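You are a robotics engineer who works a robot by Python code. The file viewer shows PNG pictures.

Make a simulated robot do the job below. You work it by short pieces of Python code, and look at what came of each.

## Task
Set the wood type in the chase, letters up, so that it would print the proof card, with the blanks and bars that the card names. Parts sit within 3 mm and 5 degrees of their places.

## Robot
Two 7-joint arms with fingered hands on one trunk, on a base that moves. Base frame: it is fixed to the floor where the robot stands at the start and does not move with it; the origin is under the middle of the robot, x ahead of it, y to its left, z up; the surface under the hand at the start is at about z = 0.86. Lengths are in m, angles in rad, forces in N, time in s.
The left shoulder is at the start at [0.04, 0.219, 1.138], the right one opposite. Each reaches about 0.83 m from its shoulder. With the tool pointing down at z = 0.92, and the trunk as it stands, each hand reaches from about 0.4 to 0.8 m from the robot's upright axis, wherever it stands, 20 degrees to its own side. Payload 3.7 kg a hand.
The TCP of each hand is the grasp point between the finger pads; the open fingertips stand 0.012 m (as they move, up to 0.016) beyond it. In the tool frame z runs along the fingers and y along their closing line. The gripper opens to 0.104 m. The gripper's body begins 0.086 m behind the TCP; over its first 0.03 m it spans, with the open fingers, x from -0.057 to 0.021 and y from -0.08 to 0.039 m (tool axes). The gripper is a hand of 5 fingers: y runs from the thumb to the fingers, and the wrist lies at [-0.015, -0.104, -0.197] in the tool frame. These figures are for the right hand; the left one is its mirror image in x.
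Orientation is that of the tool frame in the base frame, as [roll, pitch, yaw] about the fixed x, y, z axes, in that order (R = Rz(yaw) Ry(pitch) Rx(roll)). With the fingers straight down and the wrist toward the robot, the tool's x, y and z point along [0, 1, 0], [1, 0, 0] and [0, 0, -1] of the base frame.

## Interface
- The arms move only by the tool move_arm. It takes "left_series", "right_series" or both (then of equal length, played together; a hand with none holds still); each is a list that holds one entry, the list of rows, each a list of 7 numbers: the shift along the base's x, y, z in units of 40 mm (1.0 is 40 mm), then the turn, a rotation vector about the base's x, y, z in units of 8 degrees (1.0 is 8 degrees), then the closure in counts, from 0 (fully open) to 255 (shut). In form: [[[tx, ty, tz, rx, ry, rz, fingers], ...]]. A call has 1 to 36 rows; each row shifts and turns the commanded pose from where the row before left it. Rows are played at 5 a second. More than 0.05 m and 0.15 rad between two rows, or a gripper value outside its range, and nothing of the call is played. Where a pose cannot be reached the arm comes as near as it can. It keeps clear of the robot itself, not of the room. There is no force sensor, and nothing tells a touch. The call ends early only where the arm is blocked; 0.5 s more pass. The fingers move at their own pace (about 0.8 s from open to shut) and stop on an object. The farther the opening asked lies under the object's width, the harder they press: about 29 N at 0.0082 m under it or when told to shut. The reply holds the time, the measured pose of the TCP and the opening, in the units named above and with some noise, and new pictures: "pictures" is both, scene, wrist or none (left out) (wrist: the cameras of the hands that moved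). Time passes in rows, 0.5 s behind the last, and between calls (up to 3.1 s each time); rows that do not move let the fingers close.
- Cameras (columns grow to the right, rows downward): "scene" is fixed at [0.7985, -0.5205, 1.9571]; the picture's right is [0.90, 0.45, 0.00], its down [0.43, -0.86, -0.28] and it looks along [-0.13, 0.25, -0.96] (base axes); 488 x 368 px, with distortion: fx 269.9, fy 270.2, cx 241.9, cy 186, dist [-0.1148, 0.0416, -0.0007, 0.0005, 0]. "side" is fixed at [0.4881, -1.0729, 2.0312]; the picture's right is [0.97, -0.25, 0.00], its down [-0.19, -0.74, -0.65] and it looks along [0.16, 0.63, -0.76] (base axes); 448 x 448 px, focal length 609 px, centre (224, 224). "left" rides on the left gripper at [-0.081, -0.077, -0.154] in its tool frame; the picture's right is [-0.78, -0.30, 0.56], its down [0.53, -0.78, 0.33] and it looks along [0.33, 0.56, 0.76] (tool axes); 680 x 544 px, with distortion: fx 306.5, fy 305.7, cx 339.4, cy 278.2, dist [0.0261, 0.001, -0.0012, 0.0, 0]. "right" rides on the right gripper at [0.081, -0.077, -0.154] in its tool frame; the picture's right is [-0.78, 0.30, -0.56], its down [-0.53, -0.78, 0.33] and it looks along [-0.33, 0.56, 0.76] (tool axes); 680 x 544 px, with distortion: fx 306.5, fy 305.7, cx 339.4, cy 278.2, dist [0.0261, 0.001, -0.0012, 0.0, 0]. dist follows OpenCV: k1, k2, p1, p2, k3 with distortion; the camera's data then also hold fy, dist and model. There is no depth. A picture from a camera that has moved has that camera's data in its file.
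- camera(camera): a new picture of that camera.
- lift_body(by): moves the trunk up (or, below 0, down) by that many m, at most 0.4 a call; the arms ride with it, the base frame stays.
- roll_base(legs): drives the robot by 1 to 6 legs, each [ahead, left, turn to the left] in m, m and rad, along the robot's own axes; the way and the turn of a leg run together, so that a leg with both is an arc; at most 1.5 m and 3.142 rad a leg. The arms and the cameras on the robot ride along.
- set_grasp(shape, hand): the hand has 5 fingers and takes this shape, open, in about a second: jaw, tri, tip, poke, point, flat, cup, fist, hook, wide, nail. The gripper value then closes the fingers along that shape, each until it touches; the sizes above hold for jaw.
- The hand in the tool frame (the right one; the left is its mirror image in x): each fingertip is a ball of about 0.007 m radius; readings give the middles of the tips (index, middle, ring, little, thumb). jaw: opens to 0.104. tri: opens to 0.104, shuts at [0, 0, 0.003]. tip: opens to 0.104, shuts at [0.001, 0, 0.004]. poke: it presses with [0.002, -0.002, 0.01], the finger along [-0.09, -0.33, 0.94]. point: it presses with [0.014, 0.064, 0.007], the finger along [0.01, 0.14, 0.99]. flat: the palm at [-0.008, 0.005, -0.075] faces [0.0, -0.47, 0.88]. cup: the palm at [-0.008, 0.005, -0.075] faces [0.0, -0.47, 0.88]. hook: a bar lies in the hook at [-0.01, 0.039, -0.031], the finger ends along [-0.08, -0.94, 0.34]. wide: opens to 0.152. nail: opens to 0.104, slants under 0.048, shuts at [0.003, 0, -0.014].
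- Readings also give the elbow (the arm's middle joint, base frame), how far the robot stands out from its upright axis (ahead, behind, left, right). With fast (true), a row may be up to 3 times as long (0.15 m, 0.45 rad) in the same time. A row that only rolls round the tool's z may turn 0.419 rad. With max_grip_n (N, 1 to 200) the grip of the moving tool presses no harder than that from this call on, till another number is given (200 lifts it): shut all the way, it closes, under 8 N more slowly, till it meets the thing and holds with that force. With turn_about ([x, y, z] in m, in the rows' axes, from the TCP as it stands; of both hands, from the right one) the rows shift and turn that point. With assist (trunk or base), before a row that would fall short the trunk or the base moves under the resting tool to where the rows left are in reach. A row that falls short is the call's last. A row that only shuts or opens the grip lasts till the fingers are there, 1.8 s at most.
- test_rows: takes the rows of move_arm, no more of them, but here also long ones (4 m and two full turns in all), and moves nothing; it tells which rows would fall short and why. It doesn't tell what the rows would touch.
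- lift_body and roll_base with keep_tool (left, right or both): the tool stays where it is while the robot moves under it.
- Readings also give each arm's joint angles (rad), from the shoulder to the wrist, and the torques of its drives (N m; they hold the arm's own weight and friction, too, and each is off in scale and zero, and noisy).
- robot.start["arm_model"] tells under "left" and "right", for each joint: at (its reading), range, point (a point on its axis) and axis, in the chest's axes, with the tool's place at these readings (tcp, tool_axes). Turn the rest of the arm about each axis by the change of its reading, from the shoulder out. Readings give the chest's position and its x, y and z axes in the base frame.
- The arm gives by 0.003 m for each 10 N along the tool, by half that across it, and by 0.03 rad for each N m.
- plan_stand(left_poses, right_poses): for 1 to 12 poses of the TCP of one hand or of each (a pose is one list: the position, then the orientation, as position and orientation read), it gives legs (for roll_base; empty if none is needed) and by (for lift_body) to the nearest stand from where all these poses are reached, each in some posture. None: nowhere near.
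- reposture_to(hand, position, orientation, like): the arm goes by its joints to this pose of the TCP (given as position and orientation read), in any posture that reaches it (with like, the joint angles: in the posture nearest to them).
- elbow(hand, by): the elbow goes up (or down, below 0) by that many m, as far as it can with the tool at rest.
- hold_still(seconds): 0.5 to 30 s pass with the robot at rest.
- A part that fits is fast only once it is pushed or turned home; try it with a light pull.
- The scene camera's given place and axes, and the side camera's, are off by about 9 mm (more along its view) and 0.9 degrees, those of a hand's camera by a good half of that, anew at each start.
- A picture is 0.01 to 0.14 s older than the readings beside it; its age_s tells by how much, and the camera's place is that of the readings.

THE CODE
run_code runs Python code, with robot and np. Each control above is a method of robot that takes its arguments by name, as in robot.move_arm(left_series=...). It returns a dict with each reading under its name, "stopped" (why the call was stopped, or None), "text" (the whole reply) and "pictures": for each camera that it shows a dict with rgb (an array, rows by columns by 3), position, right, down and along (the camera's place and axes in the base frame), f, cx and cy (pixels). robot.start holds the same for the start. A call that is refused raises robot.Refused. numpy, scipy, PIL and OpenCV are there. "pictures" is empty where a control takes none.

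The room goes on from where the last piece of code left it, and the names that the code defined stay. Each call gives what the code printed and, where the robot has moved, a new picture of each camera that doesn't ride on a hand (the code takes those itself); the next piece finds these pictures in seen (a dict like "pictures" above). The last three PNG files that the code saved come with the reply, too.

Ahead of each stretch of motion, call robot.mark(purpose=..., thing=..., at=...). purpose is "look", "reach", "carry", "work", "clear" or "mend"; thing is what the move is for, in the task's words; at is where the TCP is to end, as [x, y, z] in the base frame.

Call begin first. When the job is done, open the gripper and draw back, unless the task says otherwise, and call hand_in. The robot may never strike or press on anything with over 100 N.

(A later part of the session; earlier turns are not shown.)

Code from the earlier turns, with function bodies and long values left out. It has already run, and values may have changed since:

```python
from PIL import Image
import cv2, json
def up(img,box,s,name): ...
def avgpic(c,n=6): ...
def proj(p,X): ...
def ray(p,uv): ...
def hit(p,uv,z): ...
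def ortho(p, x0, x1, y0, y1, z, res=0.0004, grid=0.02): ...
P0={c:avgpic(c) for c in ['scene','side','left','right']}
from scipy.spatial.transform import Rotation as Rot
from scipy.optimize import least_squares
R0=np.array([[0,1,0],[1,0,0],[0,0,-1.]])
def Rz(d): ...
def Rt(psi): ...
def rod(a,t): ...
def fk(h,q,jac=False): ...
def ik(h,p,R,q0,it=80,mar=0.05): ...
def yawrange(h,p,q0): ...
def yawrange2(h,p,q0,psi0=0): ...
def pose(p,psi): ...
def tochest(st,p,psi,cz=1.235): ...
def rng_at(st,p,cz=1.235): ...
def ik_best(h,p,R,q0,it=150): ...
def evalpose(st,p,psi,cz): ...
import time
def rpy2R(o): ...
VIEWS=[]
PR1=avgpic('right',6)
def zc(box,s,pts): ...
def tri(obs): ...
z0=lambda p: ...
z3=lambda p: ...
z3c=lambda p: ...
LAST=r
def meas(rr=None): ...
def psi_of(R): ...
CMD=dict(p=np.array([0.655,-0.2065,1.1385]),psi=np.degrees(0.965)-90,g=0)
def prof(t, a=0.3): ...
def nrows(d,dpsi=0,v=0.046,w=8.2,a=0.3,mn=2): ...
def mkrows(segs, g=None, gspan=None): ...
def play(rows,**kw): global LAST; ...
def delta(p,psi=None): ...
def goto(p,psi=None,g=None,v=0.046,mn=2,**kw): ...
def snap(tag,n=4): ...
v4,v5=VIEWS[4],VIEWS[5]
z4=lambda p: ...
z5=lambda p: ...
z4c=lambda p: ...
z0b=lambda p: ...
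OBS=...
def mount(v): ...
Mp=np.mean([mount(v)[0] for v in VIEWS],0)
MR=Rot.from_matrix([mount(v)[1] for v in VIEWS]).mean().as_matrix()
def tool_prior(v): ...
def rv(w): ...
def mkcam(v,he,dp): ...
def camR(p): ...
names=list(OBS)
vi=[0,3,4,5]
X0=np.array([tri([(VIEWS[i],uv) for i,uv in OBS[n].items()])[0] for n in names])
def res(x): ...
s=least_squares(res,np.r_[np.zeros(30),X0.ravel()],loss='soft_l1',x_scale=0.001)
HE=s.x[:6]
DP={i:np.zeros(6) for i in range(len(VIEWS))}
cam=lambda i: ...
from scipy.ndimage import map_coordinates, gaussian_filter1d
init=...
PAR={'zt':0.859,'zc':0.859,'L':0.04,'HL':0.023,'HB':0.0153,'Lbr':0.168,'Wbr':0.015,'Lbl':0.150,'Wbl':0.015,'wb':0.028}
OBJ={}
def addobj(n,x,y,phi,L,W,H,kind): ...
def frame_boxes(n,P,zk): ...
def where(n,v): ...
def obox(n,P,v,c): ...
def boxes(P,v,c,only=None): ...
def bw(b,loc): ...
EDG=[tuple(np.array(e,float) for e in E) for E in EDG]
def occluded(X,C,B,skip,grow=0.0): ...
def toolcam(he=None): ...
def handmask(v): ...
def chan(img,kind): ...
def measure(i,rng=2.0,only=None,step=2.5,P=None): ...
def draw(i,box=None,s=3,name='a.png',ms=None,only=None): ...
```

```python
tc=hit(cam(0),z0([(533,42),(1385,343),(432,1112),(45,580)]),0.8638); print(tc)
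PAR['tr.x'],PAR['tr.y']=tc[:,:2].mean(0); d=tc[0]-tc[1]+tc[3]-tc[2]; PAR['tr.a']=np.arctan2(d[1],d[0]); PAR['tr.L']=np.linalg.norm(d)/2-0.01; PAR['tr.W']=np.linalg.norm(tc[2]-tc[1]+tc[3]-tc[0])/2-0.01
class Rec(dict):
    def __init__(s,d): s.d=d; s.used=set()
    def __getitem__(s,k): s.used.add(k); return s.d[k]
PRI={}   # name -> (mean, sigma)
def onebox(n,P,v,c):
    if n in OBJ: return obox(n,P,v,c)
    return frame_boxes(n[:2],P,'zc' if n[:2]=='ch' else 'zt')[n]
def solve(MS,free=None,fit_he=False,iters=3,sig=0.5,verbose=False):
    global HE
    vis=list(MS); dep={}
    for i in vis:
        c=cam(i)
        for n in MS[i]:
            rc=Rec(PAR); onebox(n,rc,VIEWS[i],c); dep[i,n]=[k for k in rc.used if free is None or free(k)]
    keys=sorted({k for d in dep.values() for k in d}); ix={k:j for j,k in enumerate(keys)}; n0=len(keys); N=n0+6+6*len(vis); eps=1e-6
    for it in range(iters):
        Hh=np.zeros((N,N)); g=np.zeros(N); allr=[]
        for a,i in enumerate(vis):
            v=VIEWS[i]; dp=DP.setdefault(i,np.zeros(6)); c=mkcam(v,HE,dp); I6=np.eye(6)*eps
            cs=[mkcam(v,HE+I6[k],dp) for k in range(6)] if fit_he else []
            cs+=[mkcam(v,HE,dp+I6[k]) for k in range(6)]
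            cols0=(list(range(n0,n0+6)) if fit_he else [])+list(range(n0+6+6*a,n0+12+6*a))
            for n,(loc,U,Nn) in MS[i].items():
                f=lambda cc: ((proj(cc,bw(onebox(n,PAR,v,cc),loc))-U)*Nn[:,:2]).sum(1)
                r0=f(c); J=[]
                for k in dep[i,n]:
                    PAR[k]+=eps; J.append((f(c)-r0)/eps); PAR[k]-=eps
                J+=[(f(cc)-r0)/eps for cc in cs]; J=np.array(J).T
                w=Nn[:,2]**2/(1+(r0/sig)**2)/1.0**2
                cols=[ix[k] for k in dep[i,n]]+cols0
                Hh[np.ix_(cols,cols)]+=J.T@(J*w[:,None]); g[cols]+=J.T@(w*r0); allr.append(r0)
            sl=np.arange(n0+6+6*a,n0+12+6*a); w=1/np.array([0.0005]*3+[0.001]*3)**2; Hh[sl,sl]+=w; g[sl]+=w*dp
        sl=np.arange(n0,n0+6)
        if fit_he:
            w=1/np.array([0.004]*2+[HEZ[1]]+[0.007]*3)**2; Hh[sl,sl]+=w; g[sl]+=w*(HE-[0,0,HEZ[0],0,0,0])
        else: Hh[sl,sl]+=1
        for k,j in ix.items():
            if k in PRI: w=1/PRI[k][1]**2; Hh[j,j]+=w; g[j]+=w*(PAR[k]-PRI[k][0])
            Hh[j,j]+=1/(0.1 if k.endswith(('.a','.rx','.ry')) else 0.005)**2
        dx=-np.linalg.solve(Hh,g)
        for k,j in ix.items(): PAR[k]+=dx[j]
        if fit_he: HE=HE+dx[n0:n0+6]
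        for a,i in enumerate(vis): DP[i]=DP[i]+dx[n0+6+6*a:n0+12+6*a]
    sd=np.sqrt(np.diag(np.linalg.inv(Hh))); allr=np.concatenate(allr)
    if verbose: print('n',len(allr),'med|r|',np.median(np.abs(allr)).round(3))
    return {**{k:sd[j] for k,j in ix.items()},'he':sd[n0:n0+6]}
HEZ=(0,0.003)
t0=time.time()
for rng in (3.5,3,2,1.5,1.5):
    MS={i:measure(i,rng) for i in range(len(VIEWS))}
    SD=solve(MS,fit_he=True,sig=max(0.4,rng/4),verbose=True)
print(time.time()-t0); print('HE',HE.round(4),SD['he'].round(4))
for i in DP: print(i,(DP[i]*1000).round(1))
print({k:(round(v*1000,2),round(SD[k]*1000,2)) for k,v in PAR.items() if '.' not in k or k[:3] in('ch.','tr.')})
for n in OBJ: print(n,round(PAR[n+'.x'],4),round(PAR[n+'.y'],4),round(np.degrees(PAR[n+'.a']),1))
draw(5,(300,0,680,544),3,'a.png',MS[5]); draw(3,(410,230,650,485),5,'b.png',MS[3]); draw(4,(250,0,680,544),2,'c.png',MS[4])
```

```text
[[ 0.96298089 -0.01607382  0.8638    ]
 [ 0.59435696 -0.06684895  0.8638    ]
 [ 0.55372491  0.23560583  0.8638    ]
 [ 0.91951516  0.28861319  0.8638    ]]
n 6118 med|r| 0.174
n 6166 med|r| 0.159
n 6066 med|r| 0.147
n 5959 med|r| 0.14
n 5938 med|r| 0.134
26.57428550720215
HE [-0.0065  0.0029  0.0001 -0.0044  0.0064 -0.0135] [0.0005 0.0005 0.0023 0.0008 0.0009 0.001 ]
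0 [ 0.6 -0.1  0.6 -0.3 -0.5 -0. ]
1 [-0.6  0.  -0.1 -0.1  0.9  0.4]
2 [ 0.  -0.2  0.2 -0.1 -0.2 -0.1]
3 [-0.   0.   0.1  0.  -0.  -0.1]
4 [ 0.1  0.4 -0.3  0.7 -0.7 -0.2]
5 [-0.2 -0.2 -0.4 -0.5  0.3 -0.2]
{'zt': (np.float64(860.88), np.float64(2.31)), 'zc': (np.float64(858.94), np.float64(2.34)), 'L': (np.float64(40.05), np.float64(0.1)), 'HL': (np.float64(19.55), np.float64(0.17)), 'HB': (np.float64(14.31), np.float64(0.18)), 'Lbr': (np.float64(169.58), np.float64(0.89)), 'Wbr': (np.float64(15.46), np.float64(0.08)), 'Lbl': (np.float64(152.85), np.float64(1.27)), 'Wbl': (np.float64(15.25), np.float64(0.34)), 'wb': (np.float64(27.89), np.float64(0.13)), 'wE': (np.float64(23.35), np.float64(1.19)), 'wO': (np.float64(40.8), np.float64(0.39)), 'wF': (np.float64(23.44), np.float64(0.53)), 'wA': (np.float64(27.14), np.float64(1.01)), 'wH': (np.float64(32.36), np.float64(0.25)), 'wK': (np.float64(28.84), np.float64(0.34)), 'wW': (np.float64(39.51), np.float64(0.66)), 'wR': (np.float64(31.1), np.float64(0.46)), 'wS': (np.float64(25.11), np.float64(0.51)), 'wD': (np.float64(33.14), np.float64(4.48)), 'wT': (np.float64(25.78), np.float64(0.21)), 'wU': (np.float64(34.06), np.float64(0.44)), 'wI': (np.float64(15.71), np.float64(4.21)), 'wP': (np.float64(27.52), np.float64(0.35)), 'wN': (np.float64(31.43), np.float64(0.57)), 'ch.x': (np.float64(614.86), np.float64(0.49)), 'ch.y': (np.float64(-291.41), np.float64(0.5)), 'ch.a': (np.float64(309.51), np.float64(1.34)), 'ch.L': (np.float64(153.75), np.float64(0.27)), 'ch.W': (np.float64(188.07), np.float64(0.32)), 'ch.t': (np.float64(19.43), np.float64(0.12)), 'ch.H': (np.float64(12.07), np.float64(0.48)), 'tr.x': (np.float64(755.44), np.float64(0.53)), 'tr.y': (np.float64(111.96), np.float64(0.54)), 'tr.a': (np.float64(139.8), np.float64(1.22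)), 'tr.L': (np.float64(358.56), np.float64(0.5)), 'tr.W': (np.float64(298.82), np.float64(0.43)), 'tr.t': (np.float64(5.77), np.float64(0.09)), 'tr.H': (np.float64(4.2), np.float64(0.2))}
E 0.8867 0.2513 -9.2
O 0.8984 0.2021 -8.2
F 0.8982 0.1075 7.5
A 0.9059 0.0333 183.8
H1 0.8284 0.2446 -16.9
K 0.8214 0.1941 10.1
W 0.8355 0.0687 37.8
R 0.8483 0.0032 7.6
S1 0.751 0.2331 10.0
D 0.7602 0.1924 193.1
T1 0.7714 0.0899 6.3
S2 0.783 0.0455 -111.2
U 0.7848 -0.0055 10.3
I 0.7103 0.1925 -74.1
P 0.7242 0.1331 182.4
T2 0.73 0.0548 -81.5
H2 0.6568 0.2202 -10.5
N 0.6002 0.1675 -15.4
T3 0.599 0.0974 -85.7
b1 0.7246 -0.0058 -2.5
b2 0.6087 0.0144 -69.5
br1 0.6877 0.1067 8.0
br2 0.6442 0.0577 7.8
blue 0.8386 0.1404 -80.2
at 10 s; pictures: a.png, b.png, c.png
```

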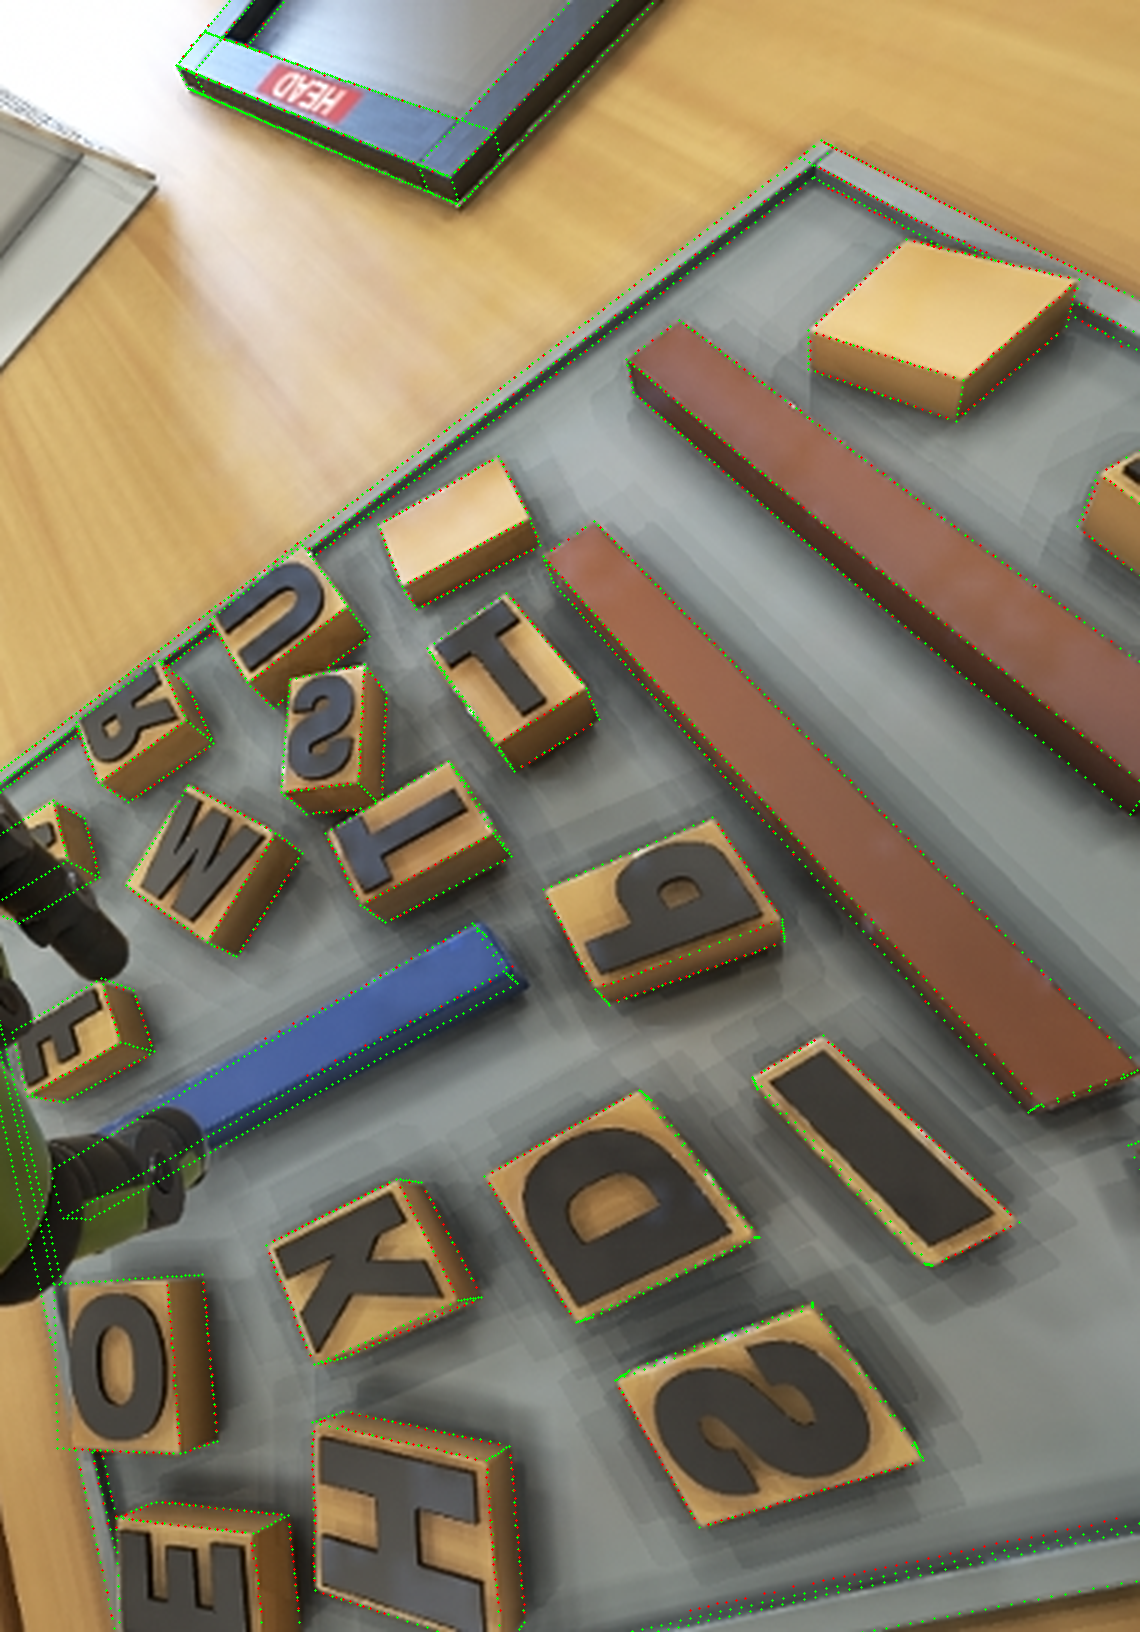

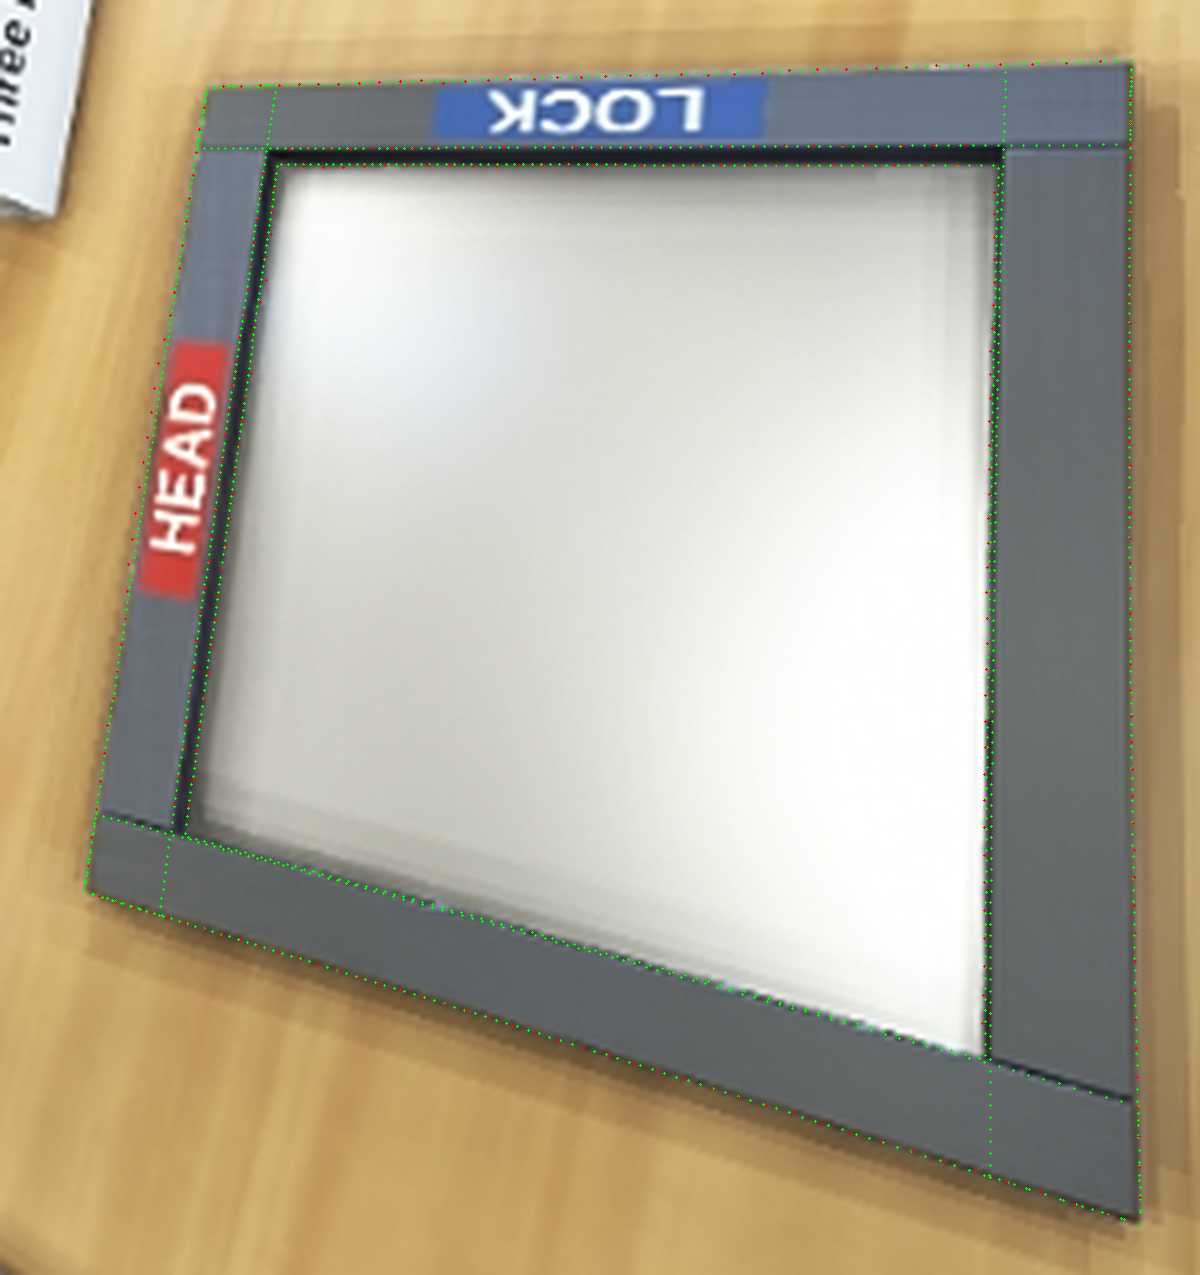

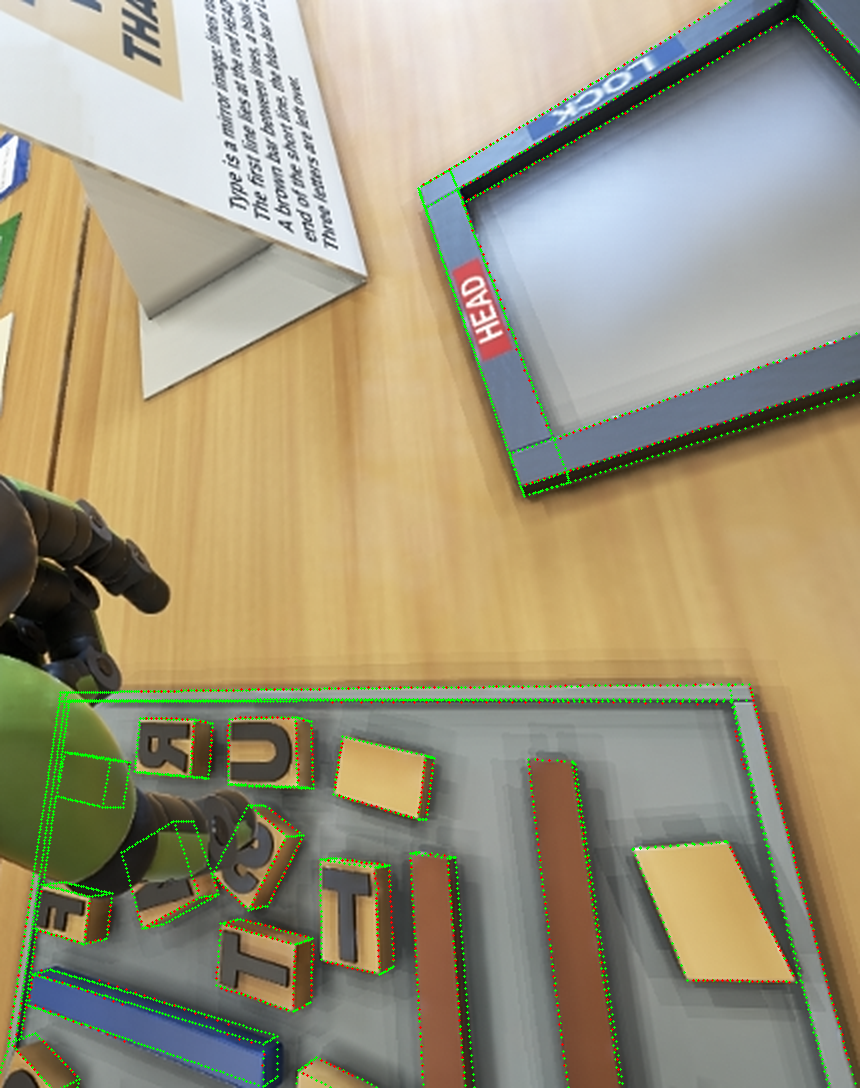

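```python
import inspect
def drawtips(i,box=(260,230,420,480),s=4,he=None):
    v=VIEWS[i]; tcm=toolcam(he)
    im=Image.fromarray(np.clip(255*(v['rgb']/255.)**0.6,0,255).astype(np.uint8)).crop(box); im=np.array(im.resize((im.width*s,im.height*s),Image.LANCZOS))
    for k in (0,4):
        c=v['tips'][k]; w=c-tcm['position']; w/=np.linalg.norm(w); a=np.cross(w,[1,0,0]);a/=np.linalg.norm(a);b=np.cross(w,a)
        t=np.linspace(0,2*np.pi,40); X=c+0.007*(np.outer(np.cos(t),a)+np.outer(np.sin(t),b))
        for u in (proj(tcm,X)+0.5-box[:2])*s: cv2.circle(im,(int(u[0]),int(u[1])),1,(255,0,0),-1)
    return im
Image.fromarray(np.hstack([drawtips(3),drawtips(4),drawtips(5)])).save('a.png')
```

```text
at 10 s; pictures: a.png
```

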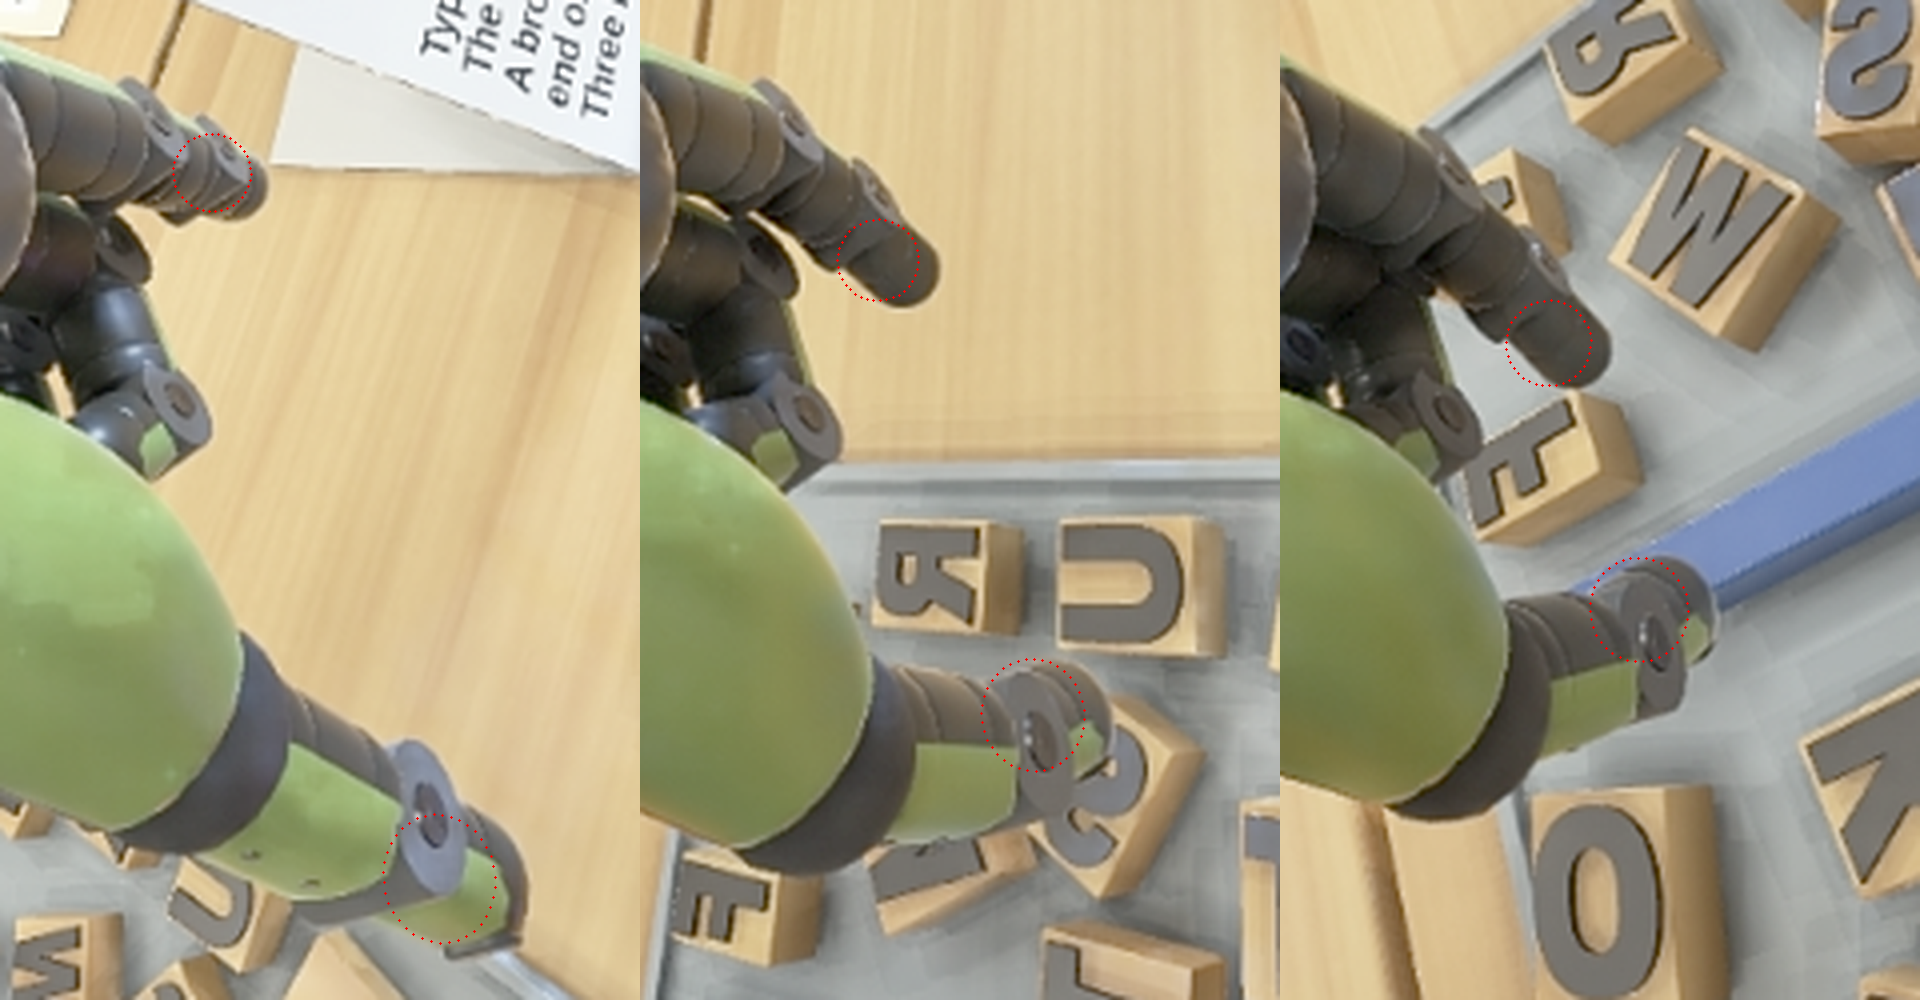

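```python
src=inspect.getsource(measure) if False else None
PAR['Hbl']=0.019; OBJ['blue']['H']='Hbl'
def measure(i,rng=2.0,only=None,step=2.5,P=None,c=None,v=None):
    P=P or PAR
    if v is None: v=VIEWS[i]; c=cam(i); M=handmask(v)
    else: M=v['mask']
    B=boxes(P,v,c); C=c['position']; out={}; Hh,Ww=M.shape
    if 'ch_' not in v: v['ch_']={k:chan(v['rgb'],k) for k in('wood','brown','blue','I')}
    CH=v['ch_']; ts=np.arange(-rng-2,rng+2.01,0.25)
    for n,b in B.items():
        if only is not None and n not in only: continue
        kind=OBJ[n]['kind'] if n in OBJ else 'frame'; L_=[];U_=[];N_=[]
        for A,Bb,n1,n2 in EDG:
            XA,XB=bw(b,A),bw(b,Bb); mid=(XA+XB)/2; w=C-mid; dist=np.linalg.norm(w); w/=dist
            if min((XA-C)@c['along'],(XB-C)@c['along'])<0.03: continue
            f1=w@(b[1]@n1); f2=w@(b[1]@n2)
            if max(f1,f2)<0.03: continue
            vert=n2[2]==0; top=n2[2]>0; bot=n2[2]<0; inner=False
            if kind=='frame':
                ax=1 if n[2] in 'hf' else 0
                if vert or abs(Bb[ax]-A[ax])<0.5: continue
                inner=(n1[:2]@{'h':(-1,0),'f':(1,0),'l':(0,-1),'r':(0,1)}[n[2]])>0
                if bot and not inner: continue
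            ua,ub=proj(c,np.array([XA,XB])); ln=np.linalg.norm(ub-ua)
            if ln<5 or ln>3000: continue
            st=step*(2 if kind!='wood' and ln>40 else 1)
            k=max(1,int((ln-4)/st)); s=(2+(ln-4)*(np.arange(k)+.5)/k)/ln
            if inner:
                e=(P[n[:2]+'.t']+0.002)/b[2][ax]; s=s[(s>e)&(s<1-e)]
                if not len(s): continue
            loc=A+np.outer(s,Bb-A); X=bw(b,loc); uv=proj(c,X); tg=proj(c,X+(XB-XA)*0.01)-uv; tg/=np.linalg.norm(tg,axis=1,keepdims=True)
            nr=np.c_[-tg[:,1],tg[:,0]]
            crease=min(f1,f2)>0
            if crease: ref=proj(c,X-b[1]@n2*0.002)-uv
            else: ref=uv-proj(c,X-(b[1]@(n2 if f1>f2 else n1))*0.002)
            nr*=np.sign((ref*nr).sum(1))[:,None]
            wid=np.full(len(X),9.)
            if crease:
                if vert: continue
                dep=abs(n2)@b[2]; wid=np.abs(((proj(c,X-b[1]@n2*dep)-uv)*nr).sum(1))
            elif vert and max(f1,f2)<0.1: continue
            ok=(wid>2.5)&(uv[:,0]>5)&(uv[:,0]<Ww-6)&(uv[:,1]>5)&(uv[:,1]<Hh-6)
            if kind=='wood' and OBJ[n]['H']=='HL' and top and not crease:
                ins=0.003 if abs(n1[0])>0 else 0.002
                if -f1/f2*0.0013>ins-0.9*dist/306: continue
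            if not ok.any(): continue
            ok[ok]&=M[uv[ok,1].round().astype(int),uv[ok,0].round().astype(int)]==0
            if not ok.any(): continue
            ok&=~occluded(X+np.array([0,0,0.0004])*bot,C,B,n,0.0002)
            if not ok.any(): continue
            loc,uv,nr,tg=loc[ok],uv[ok],nr[ok],tg[ok]
            S=uv[:,None,None,:]+ts[None,:,None,None]*nr[:,None,None,:]+np.array([-1,0,1.])[None,None,:,None]*tg[:,None,None,:]
            def pr(ch): return gaussian_filter1d(map_coordinates(CH[ch],[S[...,1],S[...,0]],order=1,mode='nearest').mean(2),2.0,axis=1,order=1)*4
            if kind=='frame':
                if crease: G=-pr('I');thr=6
                elif bot: G=pr('I');thr=5
                elif inner: G=np.abs(pr('I'));thr=6
                else: G=pr('wood');thr=12
            elif crease: G=-pr('I');thr=5
            else: G=-pr(kind);thr=10
            Gw=G*np.exp(-0.5*(ts/(rng*0.9))**2); pk=(G[:,1:-1]>=G[:,:-2])&(G[:,1:-1]>G[:,2:])&(np.abs(ts[1:-1])<=rng)
            sc=np.where(pk,Gw[:,1:-1],-1); j=sc.argmax(1)+1; ar=np.arange(len(j)); good=(sc.max(1)>0)&(G[ar,j]>thr)
            den=G[ar,j-1]-2*G[ar,j]+G[ar,j+1]; off=ts[j]+0.25*0.5*(G[ar,j-1]-G[ar,j+1])/np.where(np.abs(den)<1e-6,-1e-6,den)
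            L_.append(loc[good]);U_.append((uv+off[:,None]*nr)[good]);N_.append(np.c_[nr,np.full(len(nr),0.5 if bot else 1.0),np.full(len(nr),0 if crease else 1)][good])
        if L_ and sum(map(len,L_)): out[n]=(np.vstack(L_),np.vstack(U_),np.vstack(N_))
    return out
PAR['wO']=0.036
for rng in (3,2.5,2,1.5,1.5):
    MS={i:measure(i,rng) for i in range(len(VIEWS))}
    SD=solve(MS,fit_he=True,sig=max(0.4,rng/4),verbose=True)
def report():
    print('HE',(HE*1000).round(1),(SD['he']*1000).round(1))
    print(' '.join('%s=%.2f(%.2f)'%(k,v*1000,SD.get(k,0)*1000) for k,v in PAR.items() if '.' not in k or k[:3] in('ch.','tr.')))
report()
def fitcam(p,x0=None,rngs=(6,4,3,2,1.5)):
    v=dict(p); v['mask']=np.zeros(p['rgb'].shape[:2],np.uint8); v.pop('ch_',None); R=camR(p)
    def mk(x):
        c=dict(p); c['R']=rv(x[3:])@R; c['position']=p['position']+x[:3]; c['along']=c['R'][2]; return c
    x=np.zeros(6) if x0 is None else x0
    for rng in rngs:
        c=mk(x); ms=measure(None,rng,c=c,v=v); B=boxes(PAR,v,c)
        X=np.vstack([bw(B[n],m[0]) for n,m in ms.items()]);U=np.vstack([m[1] for m in ms.values()]);Nn=np.vstack([m[2] for m in ms.values()])
        s=least_squares(lambda x: np.r_[((proj(mk(x),X)-U)*Nn[:,:2]).sum(1),x[:3]/0.03,x[3:]/0.05],x,loss='cauchy',f_scale=rng/4,x_scale=0.001); x=s.x
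    print(len(X),np.median(np.abs(s.fun)).round(2),(x*1000).round(1),(np.sqrt(np.diag(np.linalg.inv(s.jac.T@s.jac)))*1000).round(1)); return mk(x),x
def pnp0(p,uv,X):
    R=camR(p)
    def mk(x):
        c=dict(p); c['R']=rv(x[3:])@R; c['position']=p['position']+x[:3]; return c
    return least_squares(lambda x: np.r_[(proj(mk(x),X)-uv).ravel(),x[:3]/0.006,x[3:]/0.012],np.zeros(6),x_scale=0.001).x
def corners(n,z):
    R=rod(np.array([0,0,1.]),PAR[n+'.a']);l=PAR[n+'.L']/2+PAR[n+'.t'];w=PAR[n+'.W']/2+PAR[n+'.t']
    return np.array([[PAR[n+'.x'],PAR[n+'.y'],z]+R@[a*l,b*w,0] for a,b in((1,1),(1,-1),(-1,-1),(-1,1))])
cc=corners('ch',PAR['zc']+PAR['ch.H']); tcn=corners('tr',PAR['zt']+PAR['tr.H'])
x0=pnp0(P0['right'],np.array([(271,223),(251,335),(374,356),(193,222),(270,86)],float),np.array([cc[0],cc[3],cc[2],tcn[2],tcn[1]]))
cR,xR=fitcam(P0['right'],x0,(3,2,1.5)); cR1,xR1=fitcam(PR1,xR,(3,2,1.5))
x0=pnp0(P0['side'],np.array([(131,270),(200,237),(251,303),(178,342),(129,142),(165,217)],float),np.array([cc[3],cc[0],cc[1],cc[2],tcn[3],tcn[2]]))
cS,xS=fitcam(P0['side'],x0,(2,1.5,1.5))
x0=pnp0(P0['scene'],np.array([(215,164),(259,170),(251,222),(205,215),(273,91),(253,146)],float),np.array([cc[3],cc[0],cc[1],cc[2],tcn[3],tcn[2]]))
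cC,xC=fitcam(P0['scene'],x0,(2,1.5,1.5))
# right fingertips as predicted with the fitted right camera
pR=np.array(robot.start['right_position']);RR=rpy2R(robot.start['right_orientation'])
im=np.array(Image.fromarray(np.clip(255*(P0['right']['rgb']/255.)**0.6,0,255).astype(np.uint8)).crop((270,220,420,480)).resize((600,1040),Image.LANCZOS))
for dz,col in((0,(255,0,0)),(0.0065,(0,255,255))):
    for k in(0,4):
        c=pR+RR@robot.start['right_fingertips'][k]-[0,0,dz]; w=c-cR['position'];w/=np.linalg.norm(w);a=np.cross(w,[1,0,0]);a/=np.linalg.norm(a);b=np.cross(w,a);t=np.linspace(0,6.28,40)
        for u in (proj(cR,c+0.007*(np.outer(np.cos(t),a)+np.outer(np.sin(t),b)))+0.5-(270,220))*4: cv2.circle(im,(int(u[0]),int(u[1])),1,col,-1)
Image.fromarray(im).save('a.png')
```

```text
n 6437 med|r| 0.141
n 6393 med|r| 0.138
n 6338 med|r| 0.133
n 6320 med|r| 0.131
n 6305 med|r| 0.13
HE [ -6.4   3.    0.1  -4.2   6.6 -13.6] [0.5 0.5 2.3 0.8 0.9 1. ]
zt=860.93(2.31) zc=858.82(2.34) L=40.01(0.09) HL=19.55(0.17) HB=14.23(0.18) Lbr=169.88(0.44) Wbr=15.46(0.08) Lbl=150.33(0.81) Wbl=14.94(0.17) wb=27.96(0.11) wE=23.59(1.19) wO=40.56(0.39) wF=22.98(0.54) wA=27.18(1.03) wH=32.37(0.25) wK=28.77(0.38) wW=40.15(0.47) wR=31.13(0.47) wS=24.75(0.26) wD=32.71(1.18) wT=25.74(0.16) wU=34.07(0.44) wI=15.86(0.25) wP=27.23(0.25) wN=31.43(0.58) ch.x=615.03(0.49) ch.y=-291.30(0.50) ch.a=309.65(1.32) ch.L=153.73(0.26) ch.W=187.98(0.32) ch.t=19.49(0.11) ch.H=12.07(0.48) tr.x=755.59(0.53) tr.y=112.19(0.53) tr.a=139.88(1.22) tr.L=358.65(0.49) tr.W=298.99(0.39) tr.t=5.77(0.09) tr.H=4.08(0.20) Hbl=18.76(0.29)
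925 0.2 [ 0.5  2.3 -4.2 -2.2  7.8 -0.9] [0.7 1.1 0.7 1.2 2.  0.8]
945 0.21 [-0.1 -0.1 -3.2 -1.   9.8 -1.1] [0.9 1.1 0.8 1.3 2.  0.8]
469 0.2 [11.5 -7.2  4.4  3.9  4.5  0.3] [5.2 2.6 6.6 3.4 3.5 2.3]
221 0.13 [  1.4   2.8 -11.7   5.1  20.6  14. ] [14.9 10.9  8.9 10.4 12.9  3. ]
at 10 s; pictures: a.png
```

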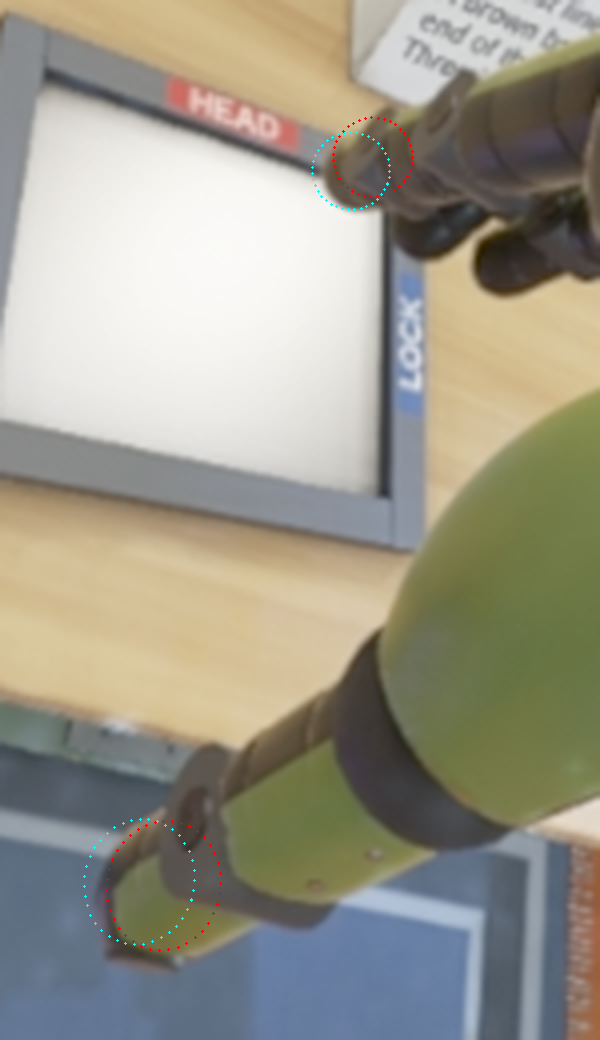

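```python
HEZ=(-0.005,0.0003); HE[2]=-0.005; PAR['zt']+=0.0051; PAR['zc']+=0.0051
for rng in (1.5,1.5):
    MS={i:measure(i,rng) for i in range(len(VIEWS))}
    SD=solve(MS,fit_he=True,sig=0.4,verbose=True)
report()
def face(n,i,dz=0.0012,res=0.00015,half=0.025):
    c=cam(i); b=obox(n,PAR,VIEWS[i],c); t=np.arange(half,-half,-res); U,V_=np.meshgrid(t,t,indexing='ij')
    X=b[0]+np.stack([U,V_,np.full_like(U,b[2][2]+dz)],-1)@b[1].T; uv=proj(c,X).astype(np.float32)
    im=np.ascontiguousarray(cv2.remap(c['rgb'],uv[...,0],uv[...,1],cv2.INTER_CUBIC)); N=len(t)
    cv2.rectangle(im,(int(N/2-b[2][1]/2/res),int(N/2-b[2][0]/2/res)),(int(N/2+b[2][1]/2/res),int(N/2+b[2][0]/2/res)),(0,255,0),1)
    cv2.putText(im,n,(3,16),0,0.6,(255,255,0),2); return im
L1=[('S1',5),('S2',5),('H1',5),('H2',0),('N',0)];L2=[('O',5),('W',5),('E',5),('A',0),('K',5)];L3=[('D',5),('P',5),('I',5),('T2',5),('F',5)]
Image.fromarray(np.vstack([np.hstack([face(*a) for a in L]) for L in(L1,L2,L3)])).save('a.png')
up(VIEWS[3]['rgb'],(270,10,400,190),7,'b.png')
# reach tests for the half-turn picks
def testto(*wps):
    p=CMD['p'].copy();psi=CMD['psi'];rows=[]
    for q,a in wps:
        d=np.r_[np.array(q)-p,a-psi]; n=int(max(1,np.ceil(abs(d[3])/45))); rows+=[[*(d[:3]/0.04/n),0,0,d[3]/8/n,CMD['g']]]*n; p=np.array(q);psi=a
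    print(robot.test_rows(left_series=[[list(map(float,r)) for r in rows]])['text'][:600])
testto(([0.7242,0.1331,0.93],-177.6),([0.7242,0.1331,0.887],-177.6),([0.68,-0.33,0.93],17.7))
testto(([0.7602,0.1924,0.93],-167),([0.7602,0.1924,0.887],-167),([0.64,-0.2,0.93],17.7))
testto(([0.9059,0.0333,0.93],93.8),([0.9059,0.0333,0.887],93.8),([0.56,-0.32,0.93],-72.3))
```

```text
n 6317 med|r| 0.13
n 6306 med|r| 0.13
HE [ -6.4   3.   -5.   -4.2   6.6 -13.6] [0.5 0.5 0.3 0.8 0.9 1. ]
zt=866.03(0.55) zc=863.91(0.74) L=40.00(0.09) HL=19.55(0.17) HB=14.23(0.18) Lbr=169.88(0.44) Wbr=15.46(0.08) Lbl=150.32(0.81) Wbl=14.94(0.17) wb=27.96(0.11) wE=23.58(1.19) wO=40.58(0.39) wF=23.17(0.55) wA=27.20(1.06) wH=32.38(0.25) wK=28.77(0.38) wW=40.15(0.47) wR=31.13(0.47) wS=24.76(0.26) wD=32.71(1.18) wT=25.74(0.16) wU=34.08(0.44) wI=15.86(0.25) wP=27.23(0.25) wN=31.42(0.57) ch.x=615.04(0.49) ch.y=-291.30(0.50) ch.a=309.62(1.32) ch.L=153.73(0.26) ch.W=187.99(0.32) ch.t=19.49(0.11) ch.H=12.07(0.48) tr.x=755.60(0.53) tr.y=112.19(0.53) tr.a=139.86(1.21) tr.L=358.65(0.49) tr.W=299.00(0.39) tr.t=5.77(0.09) tr.H=4.07(0.20) Hbl=18.74(0.30)
every row is in reach
left fingertips at the last pose, as now bent (base frame): [[0.7, -0.322, 0.926], [0.673, -0.322, 0.977], [0.665, -0.307, 0.985], [0.66, -0.296, 0.991], [0.656, -0.336, 0.927]]
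every row is in reach
left fingertips at the last pose, as now bent (base frame): [[0.66, -0.193, 0.926], [0.633, -0.192, 0.977], [0.625, -0.178, 0.985], [0.62, -0.166, 0.991], [0.616, -0.207, 0.927]]
every row is in reach
left fingertips at the last pose, as now bent (base frame): [[0.565, -0.34, 0.926], [0.566, -0.312, 0.977], [0.58, -0.305, 0.985], [0.592, -0.3, 0.991], [0.551, -0.296, 0.927]]
at 10 s; pictures: scene, side, a.png, b.png
```

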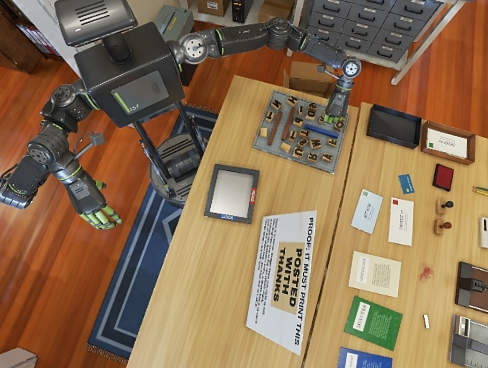

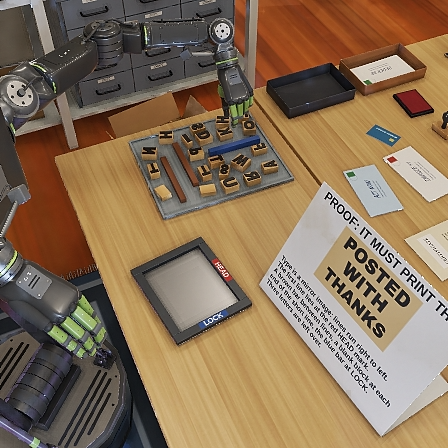

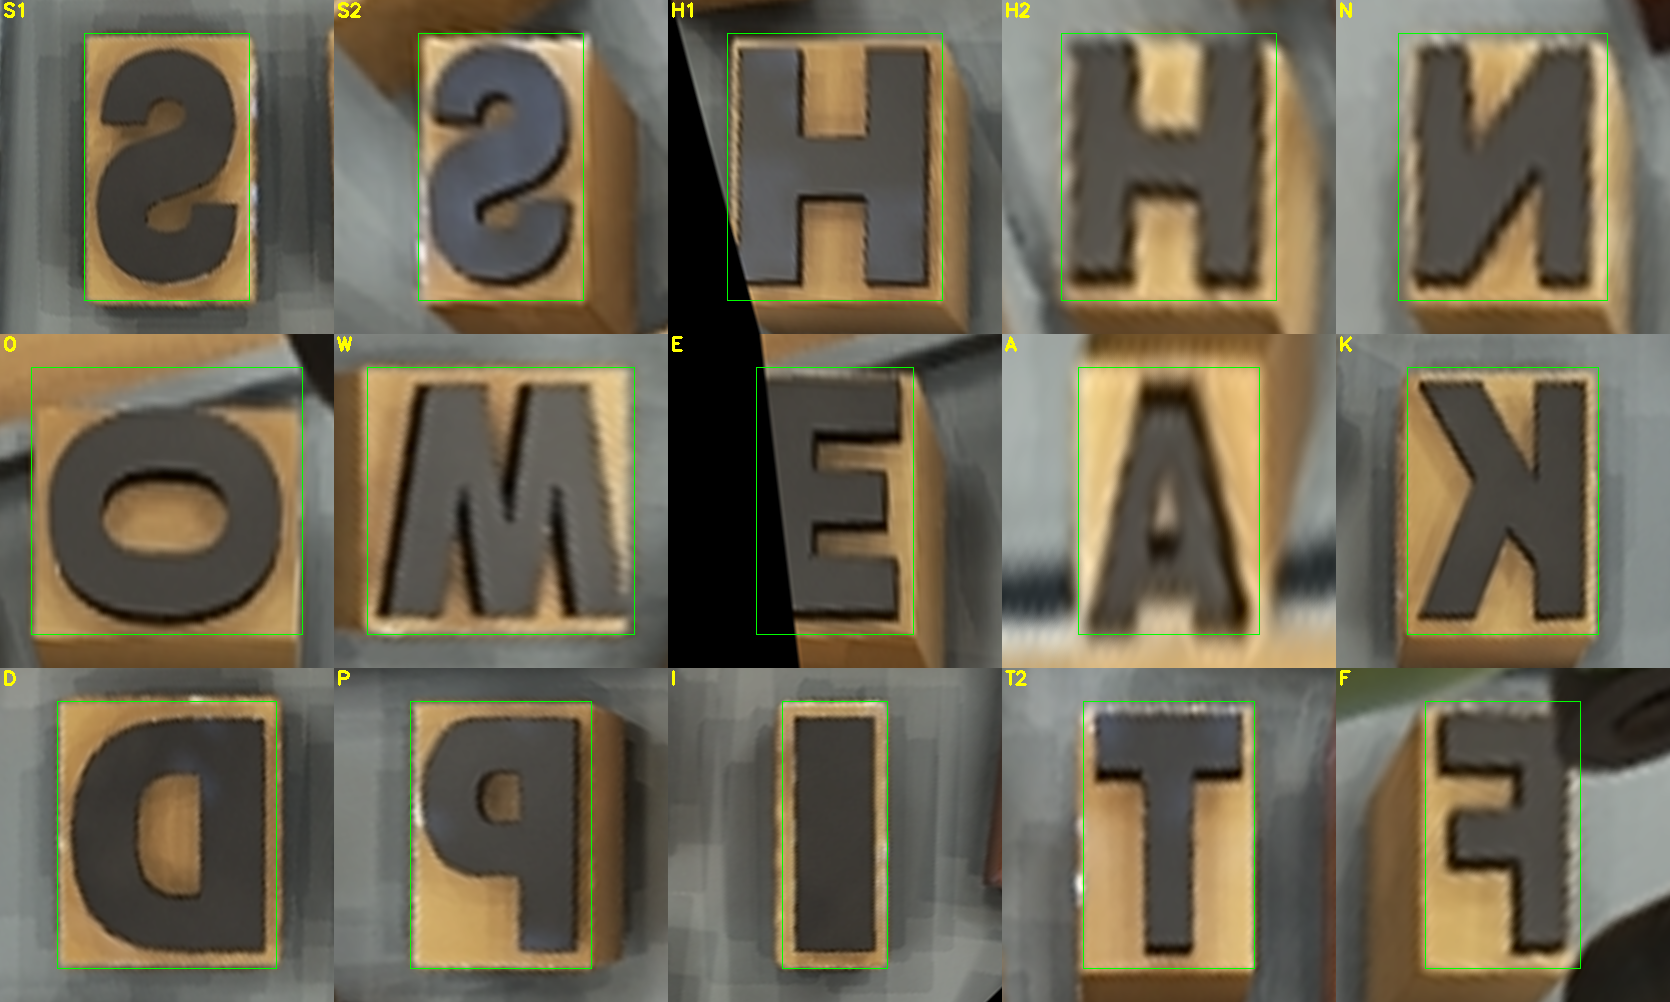

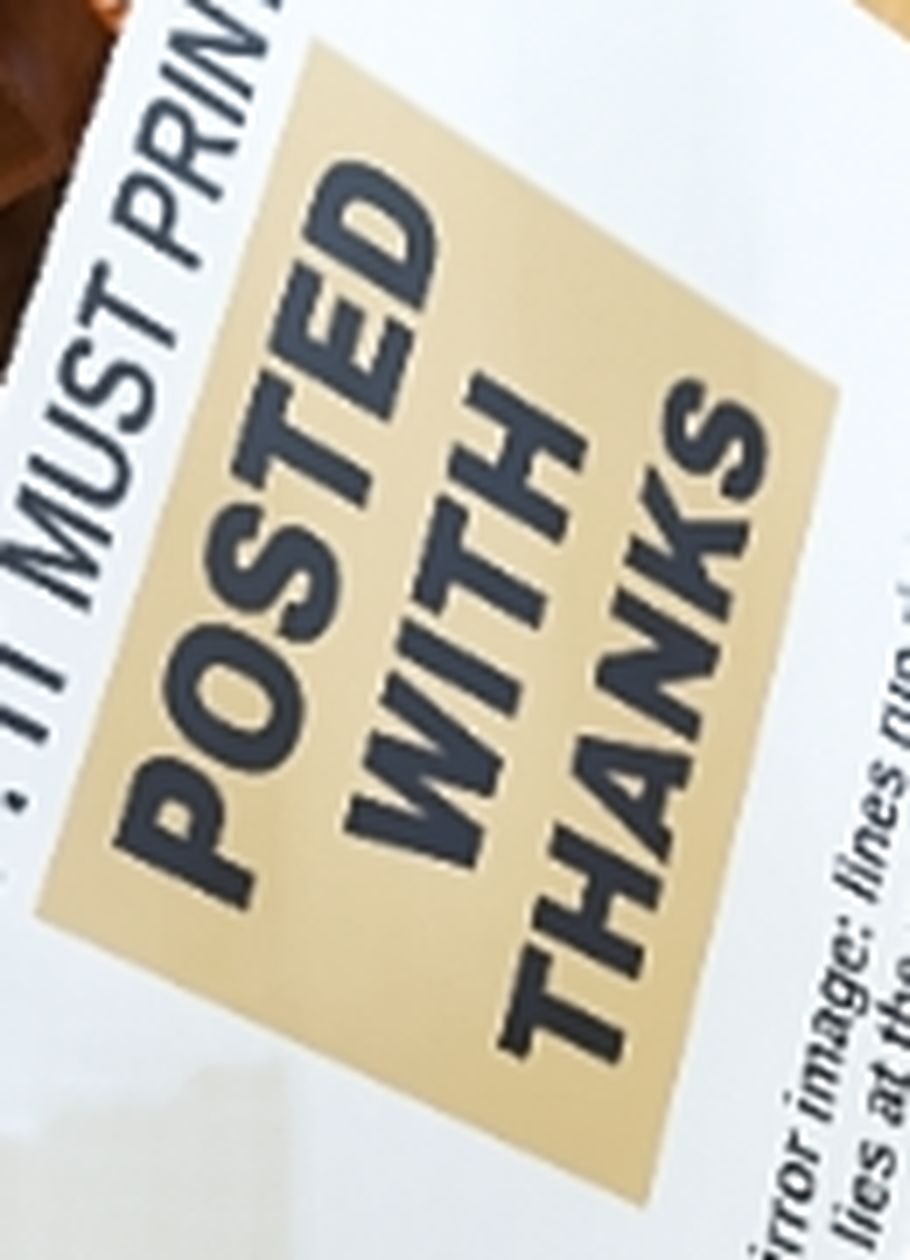

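```python
PAR['O.a']=np.radians(-98.2); PAR['wO']=0.034; PAR['O.x']=0.8955; PAR['W.a']=np.radians(37.8-180)
for rng in (2.5,1.5):
    MS={i:measure(i,rng) for i in range(len(VIEWS))}
    SD=solve(MS,fit_he=True,sig=0.4)
print(PAR['wO'],PAR['O.x'],PAR['O.y'],np.degrees(PAR['O.a']))
STATE={}
def look(tag,rngs=(3,2,1.5),free=None,only=None):
    v=snap(tag); v['state']=dict(STATE); i=len(VIEWS)-1; DP[i]=np.zeros(6)
    return refit(i,rngs,free,only)
def refit(i,rngs=(3,2,1.5),free=None,only=None):
    global SD1
    for rng in rngs:
        MS[i]=measure(i,rng,only=only); SD1=solve({i:MS[i]},free=free or (lambda k:False),sig=max(0.4,rng/4),iters=2)
    c=cam(i); v=VIEWS[i]; e=c['tp']-v['cmd'][0]; rot=Rot.from_matrix(c['tR']@Rt(v['cmd'][1]).T).as_rotvec(degrees=True)
    v['err']=np.r_[e,rot[2]]
    print('view',i,v['tag'],'tool-cmd mm',(e*1000).round(1),'rot',rot.round(2),'dp',(DP[i]*1000).round(1))
    return i
def gcount(w): return float(np.clip(255*(1-w/0.104),0,255))
def opos(n): return np.array([PAR[n+'.x'],PAR[n+'.y']]),np.degrees(PAR[n+'.a'])
refit(5,(1.5,)); E=VIEWS[5]['err']
xy,a=opos('blue'); ztop=PAR['zt']+PAR['Hbl']; tgt=np.r_[xy,ztop-0.0045+0.0035]; print(tgt,a)
robot.mark(purpose='reach',thing='blue bar',at=list(map(float,tgt)))
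d=delta(tgt-E[:3],a-E[3])
play(mkrows([(d*[1,1,0,1],0,4),(d*[0,0,1,0],0,6)]))
i=look('atblue'); draw(i,(250,200,600,544),3,'a.png',MS[i]); print(LAST['left_fingertips'])
```

```text
0.03452190611811582 0.895762948270133 0.2028350758659584 -98.32251064520823
view 5 hoverblue tool-cmd mm [0.1 1.8 0.3] rot [-0.12  0.09  0.11] dp [-0.2 -0.2 -0.5 -0.2  0.5 -0.4]
[0.83552796 0.13976086 0.883836  ] -81.95053764933584
t 11.3 cmd [0.8354 0.138  0.8836] -82.1 err mm [-2.1  0.5 -0.1] rot [ 0.05 -0.11  0.14] w 0.0302 
view 6 atblue tool-cmd mm [-1.   0.1 -0.5] rot [ 0.01 -0.05  0.12] dp [ 1.3 -0.2 -0.4  0.1 -0.6  0.6]
[[0.0005, 0.0221, 0.0039], [0.0088, -0.0041, -0.047], [0.0251, -0.0069, -0.0551], [0.0372, -0.0071, -0.0613], [-0.0005, -0.0242, 0.0026]]
at 11 s; pictures: scene, side, a.png
```

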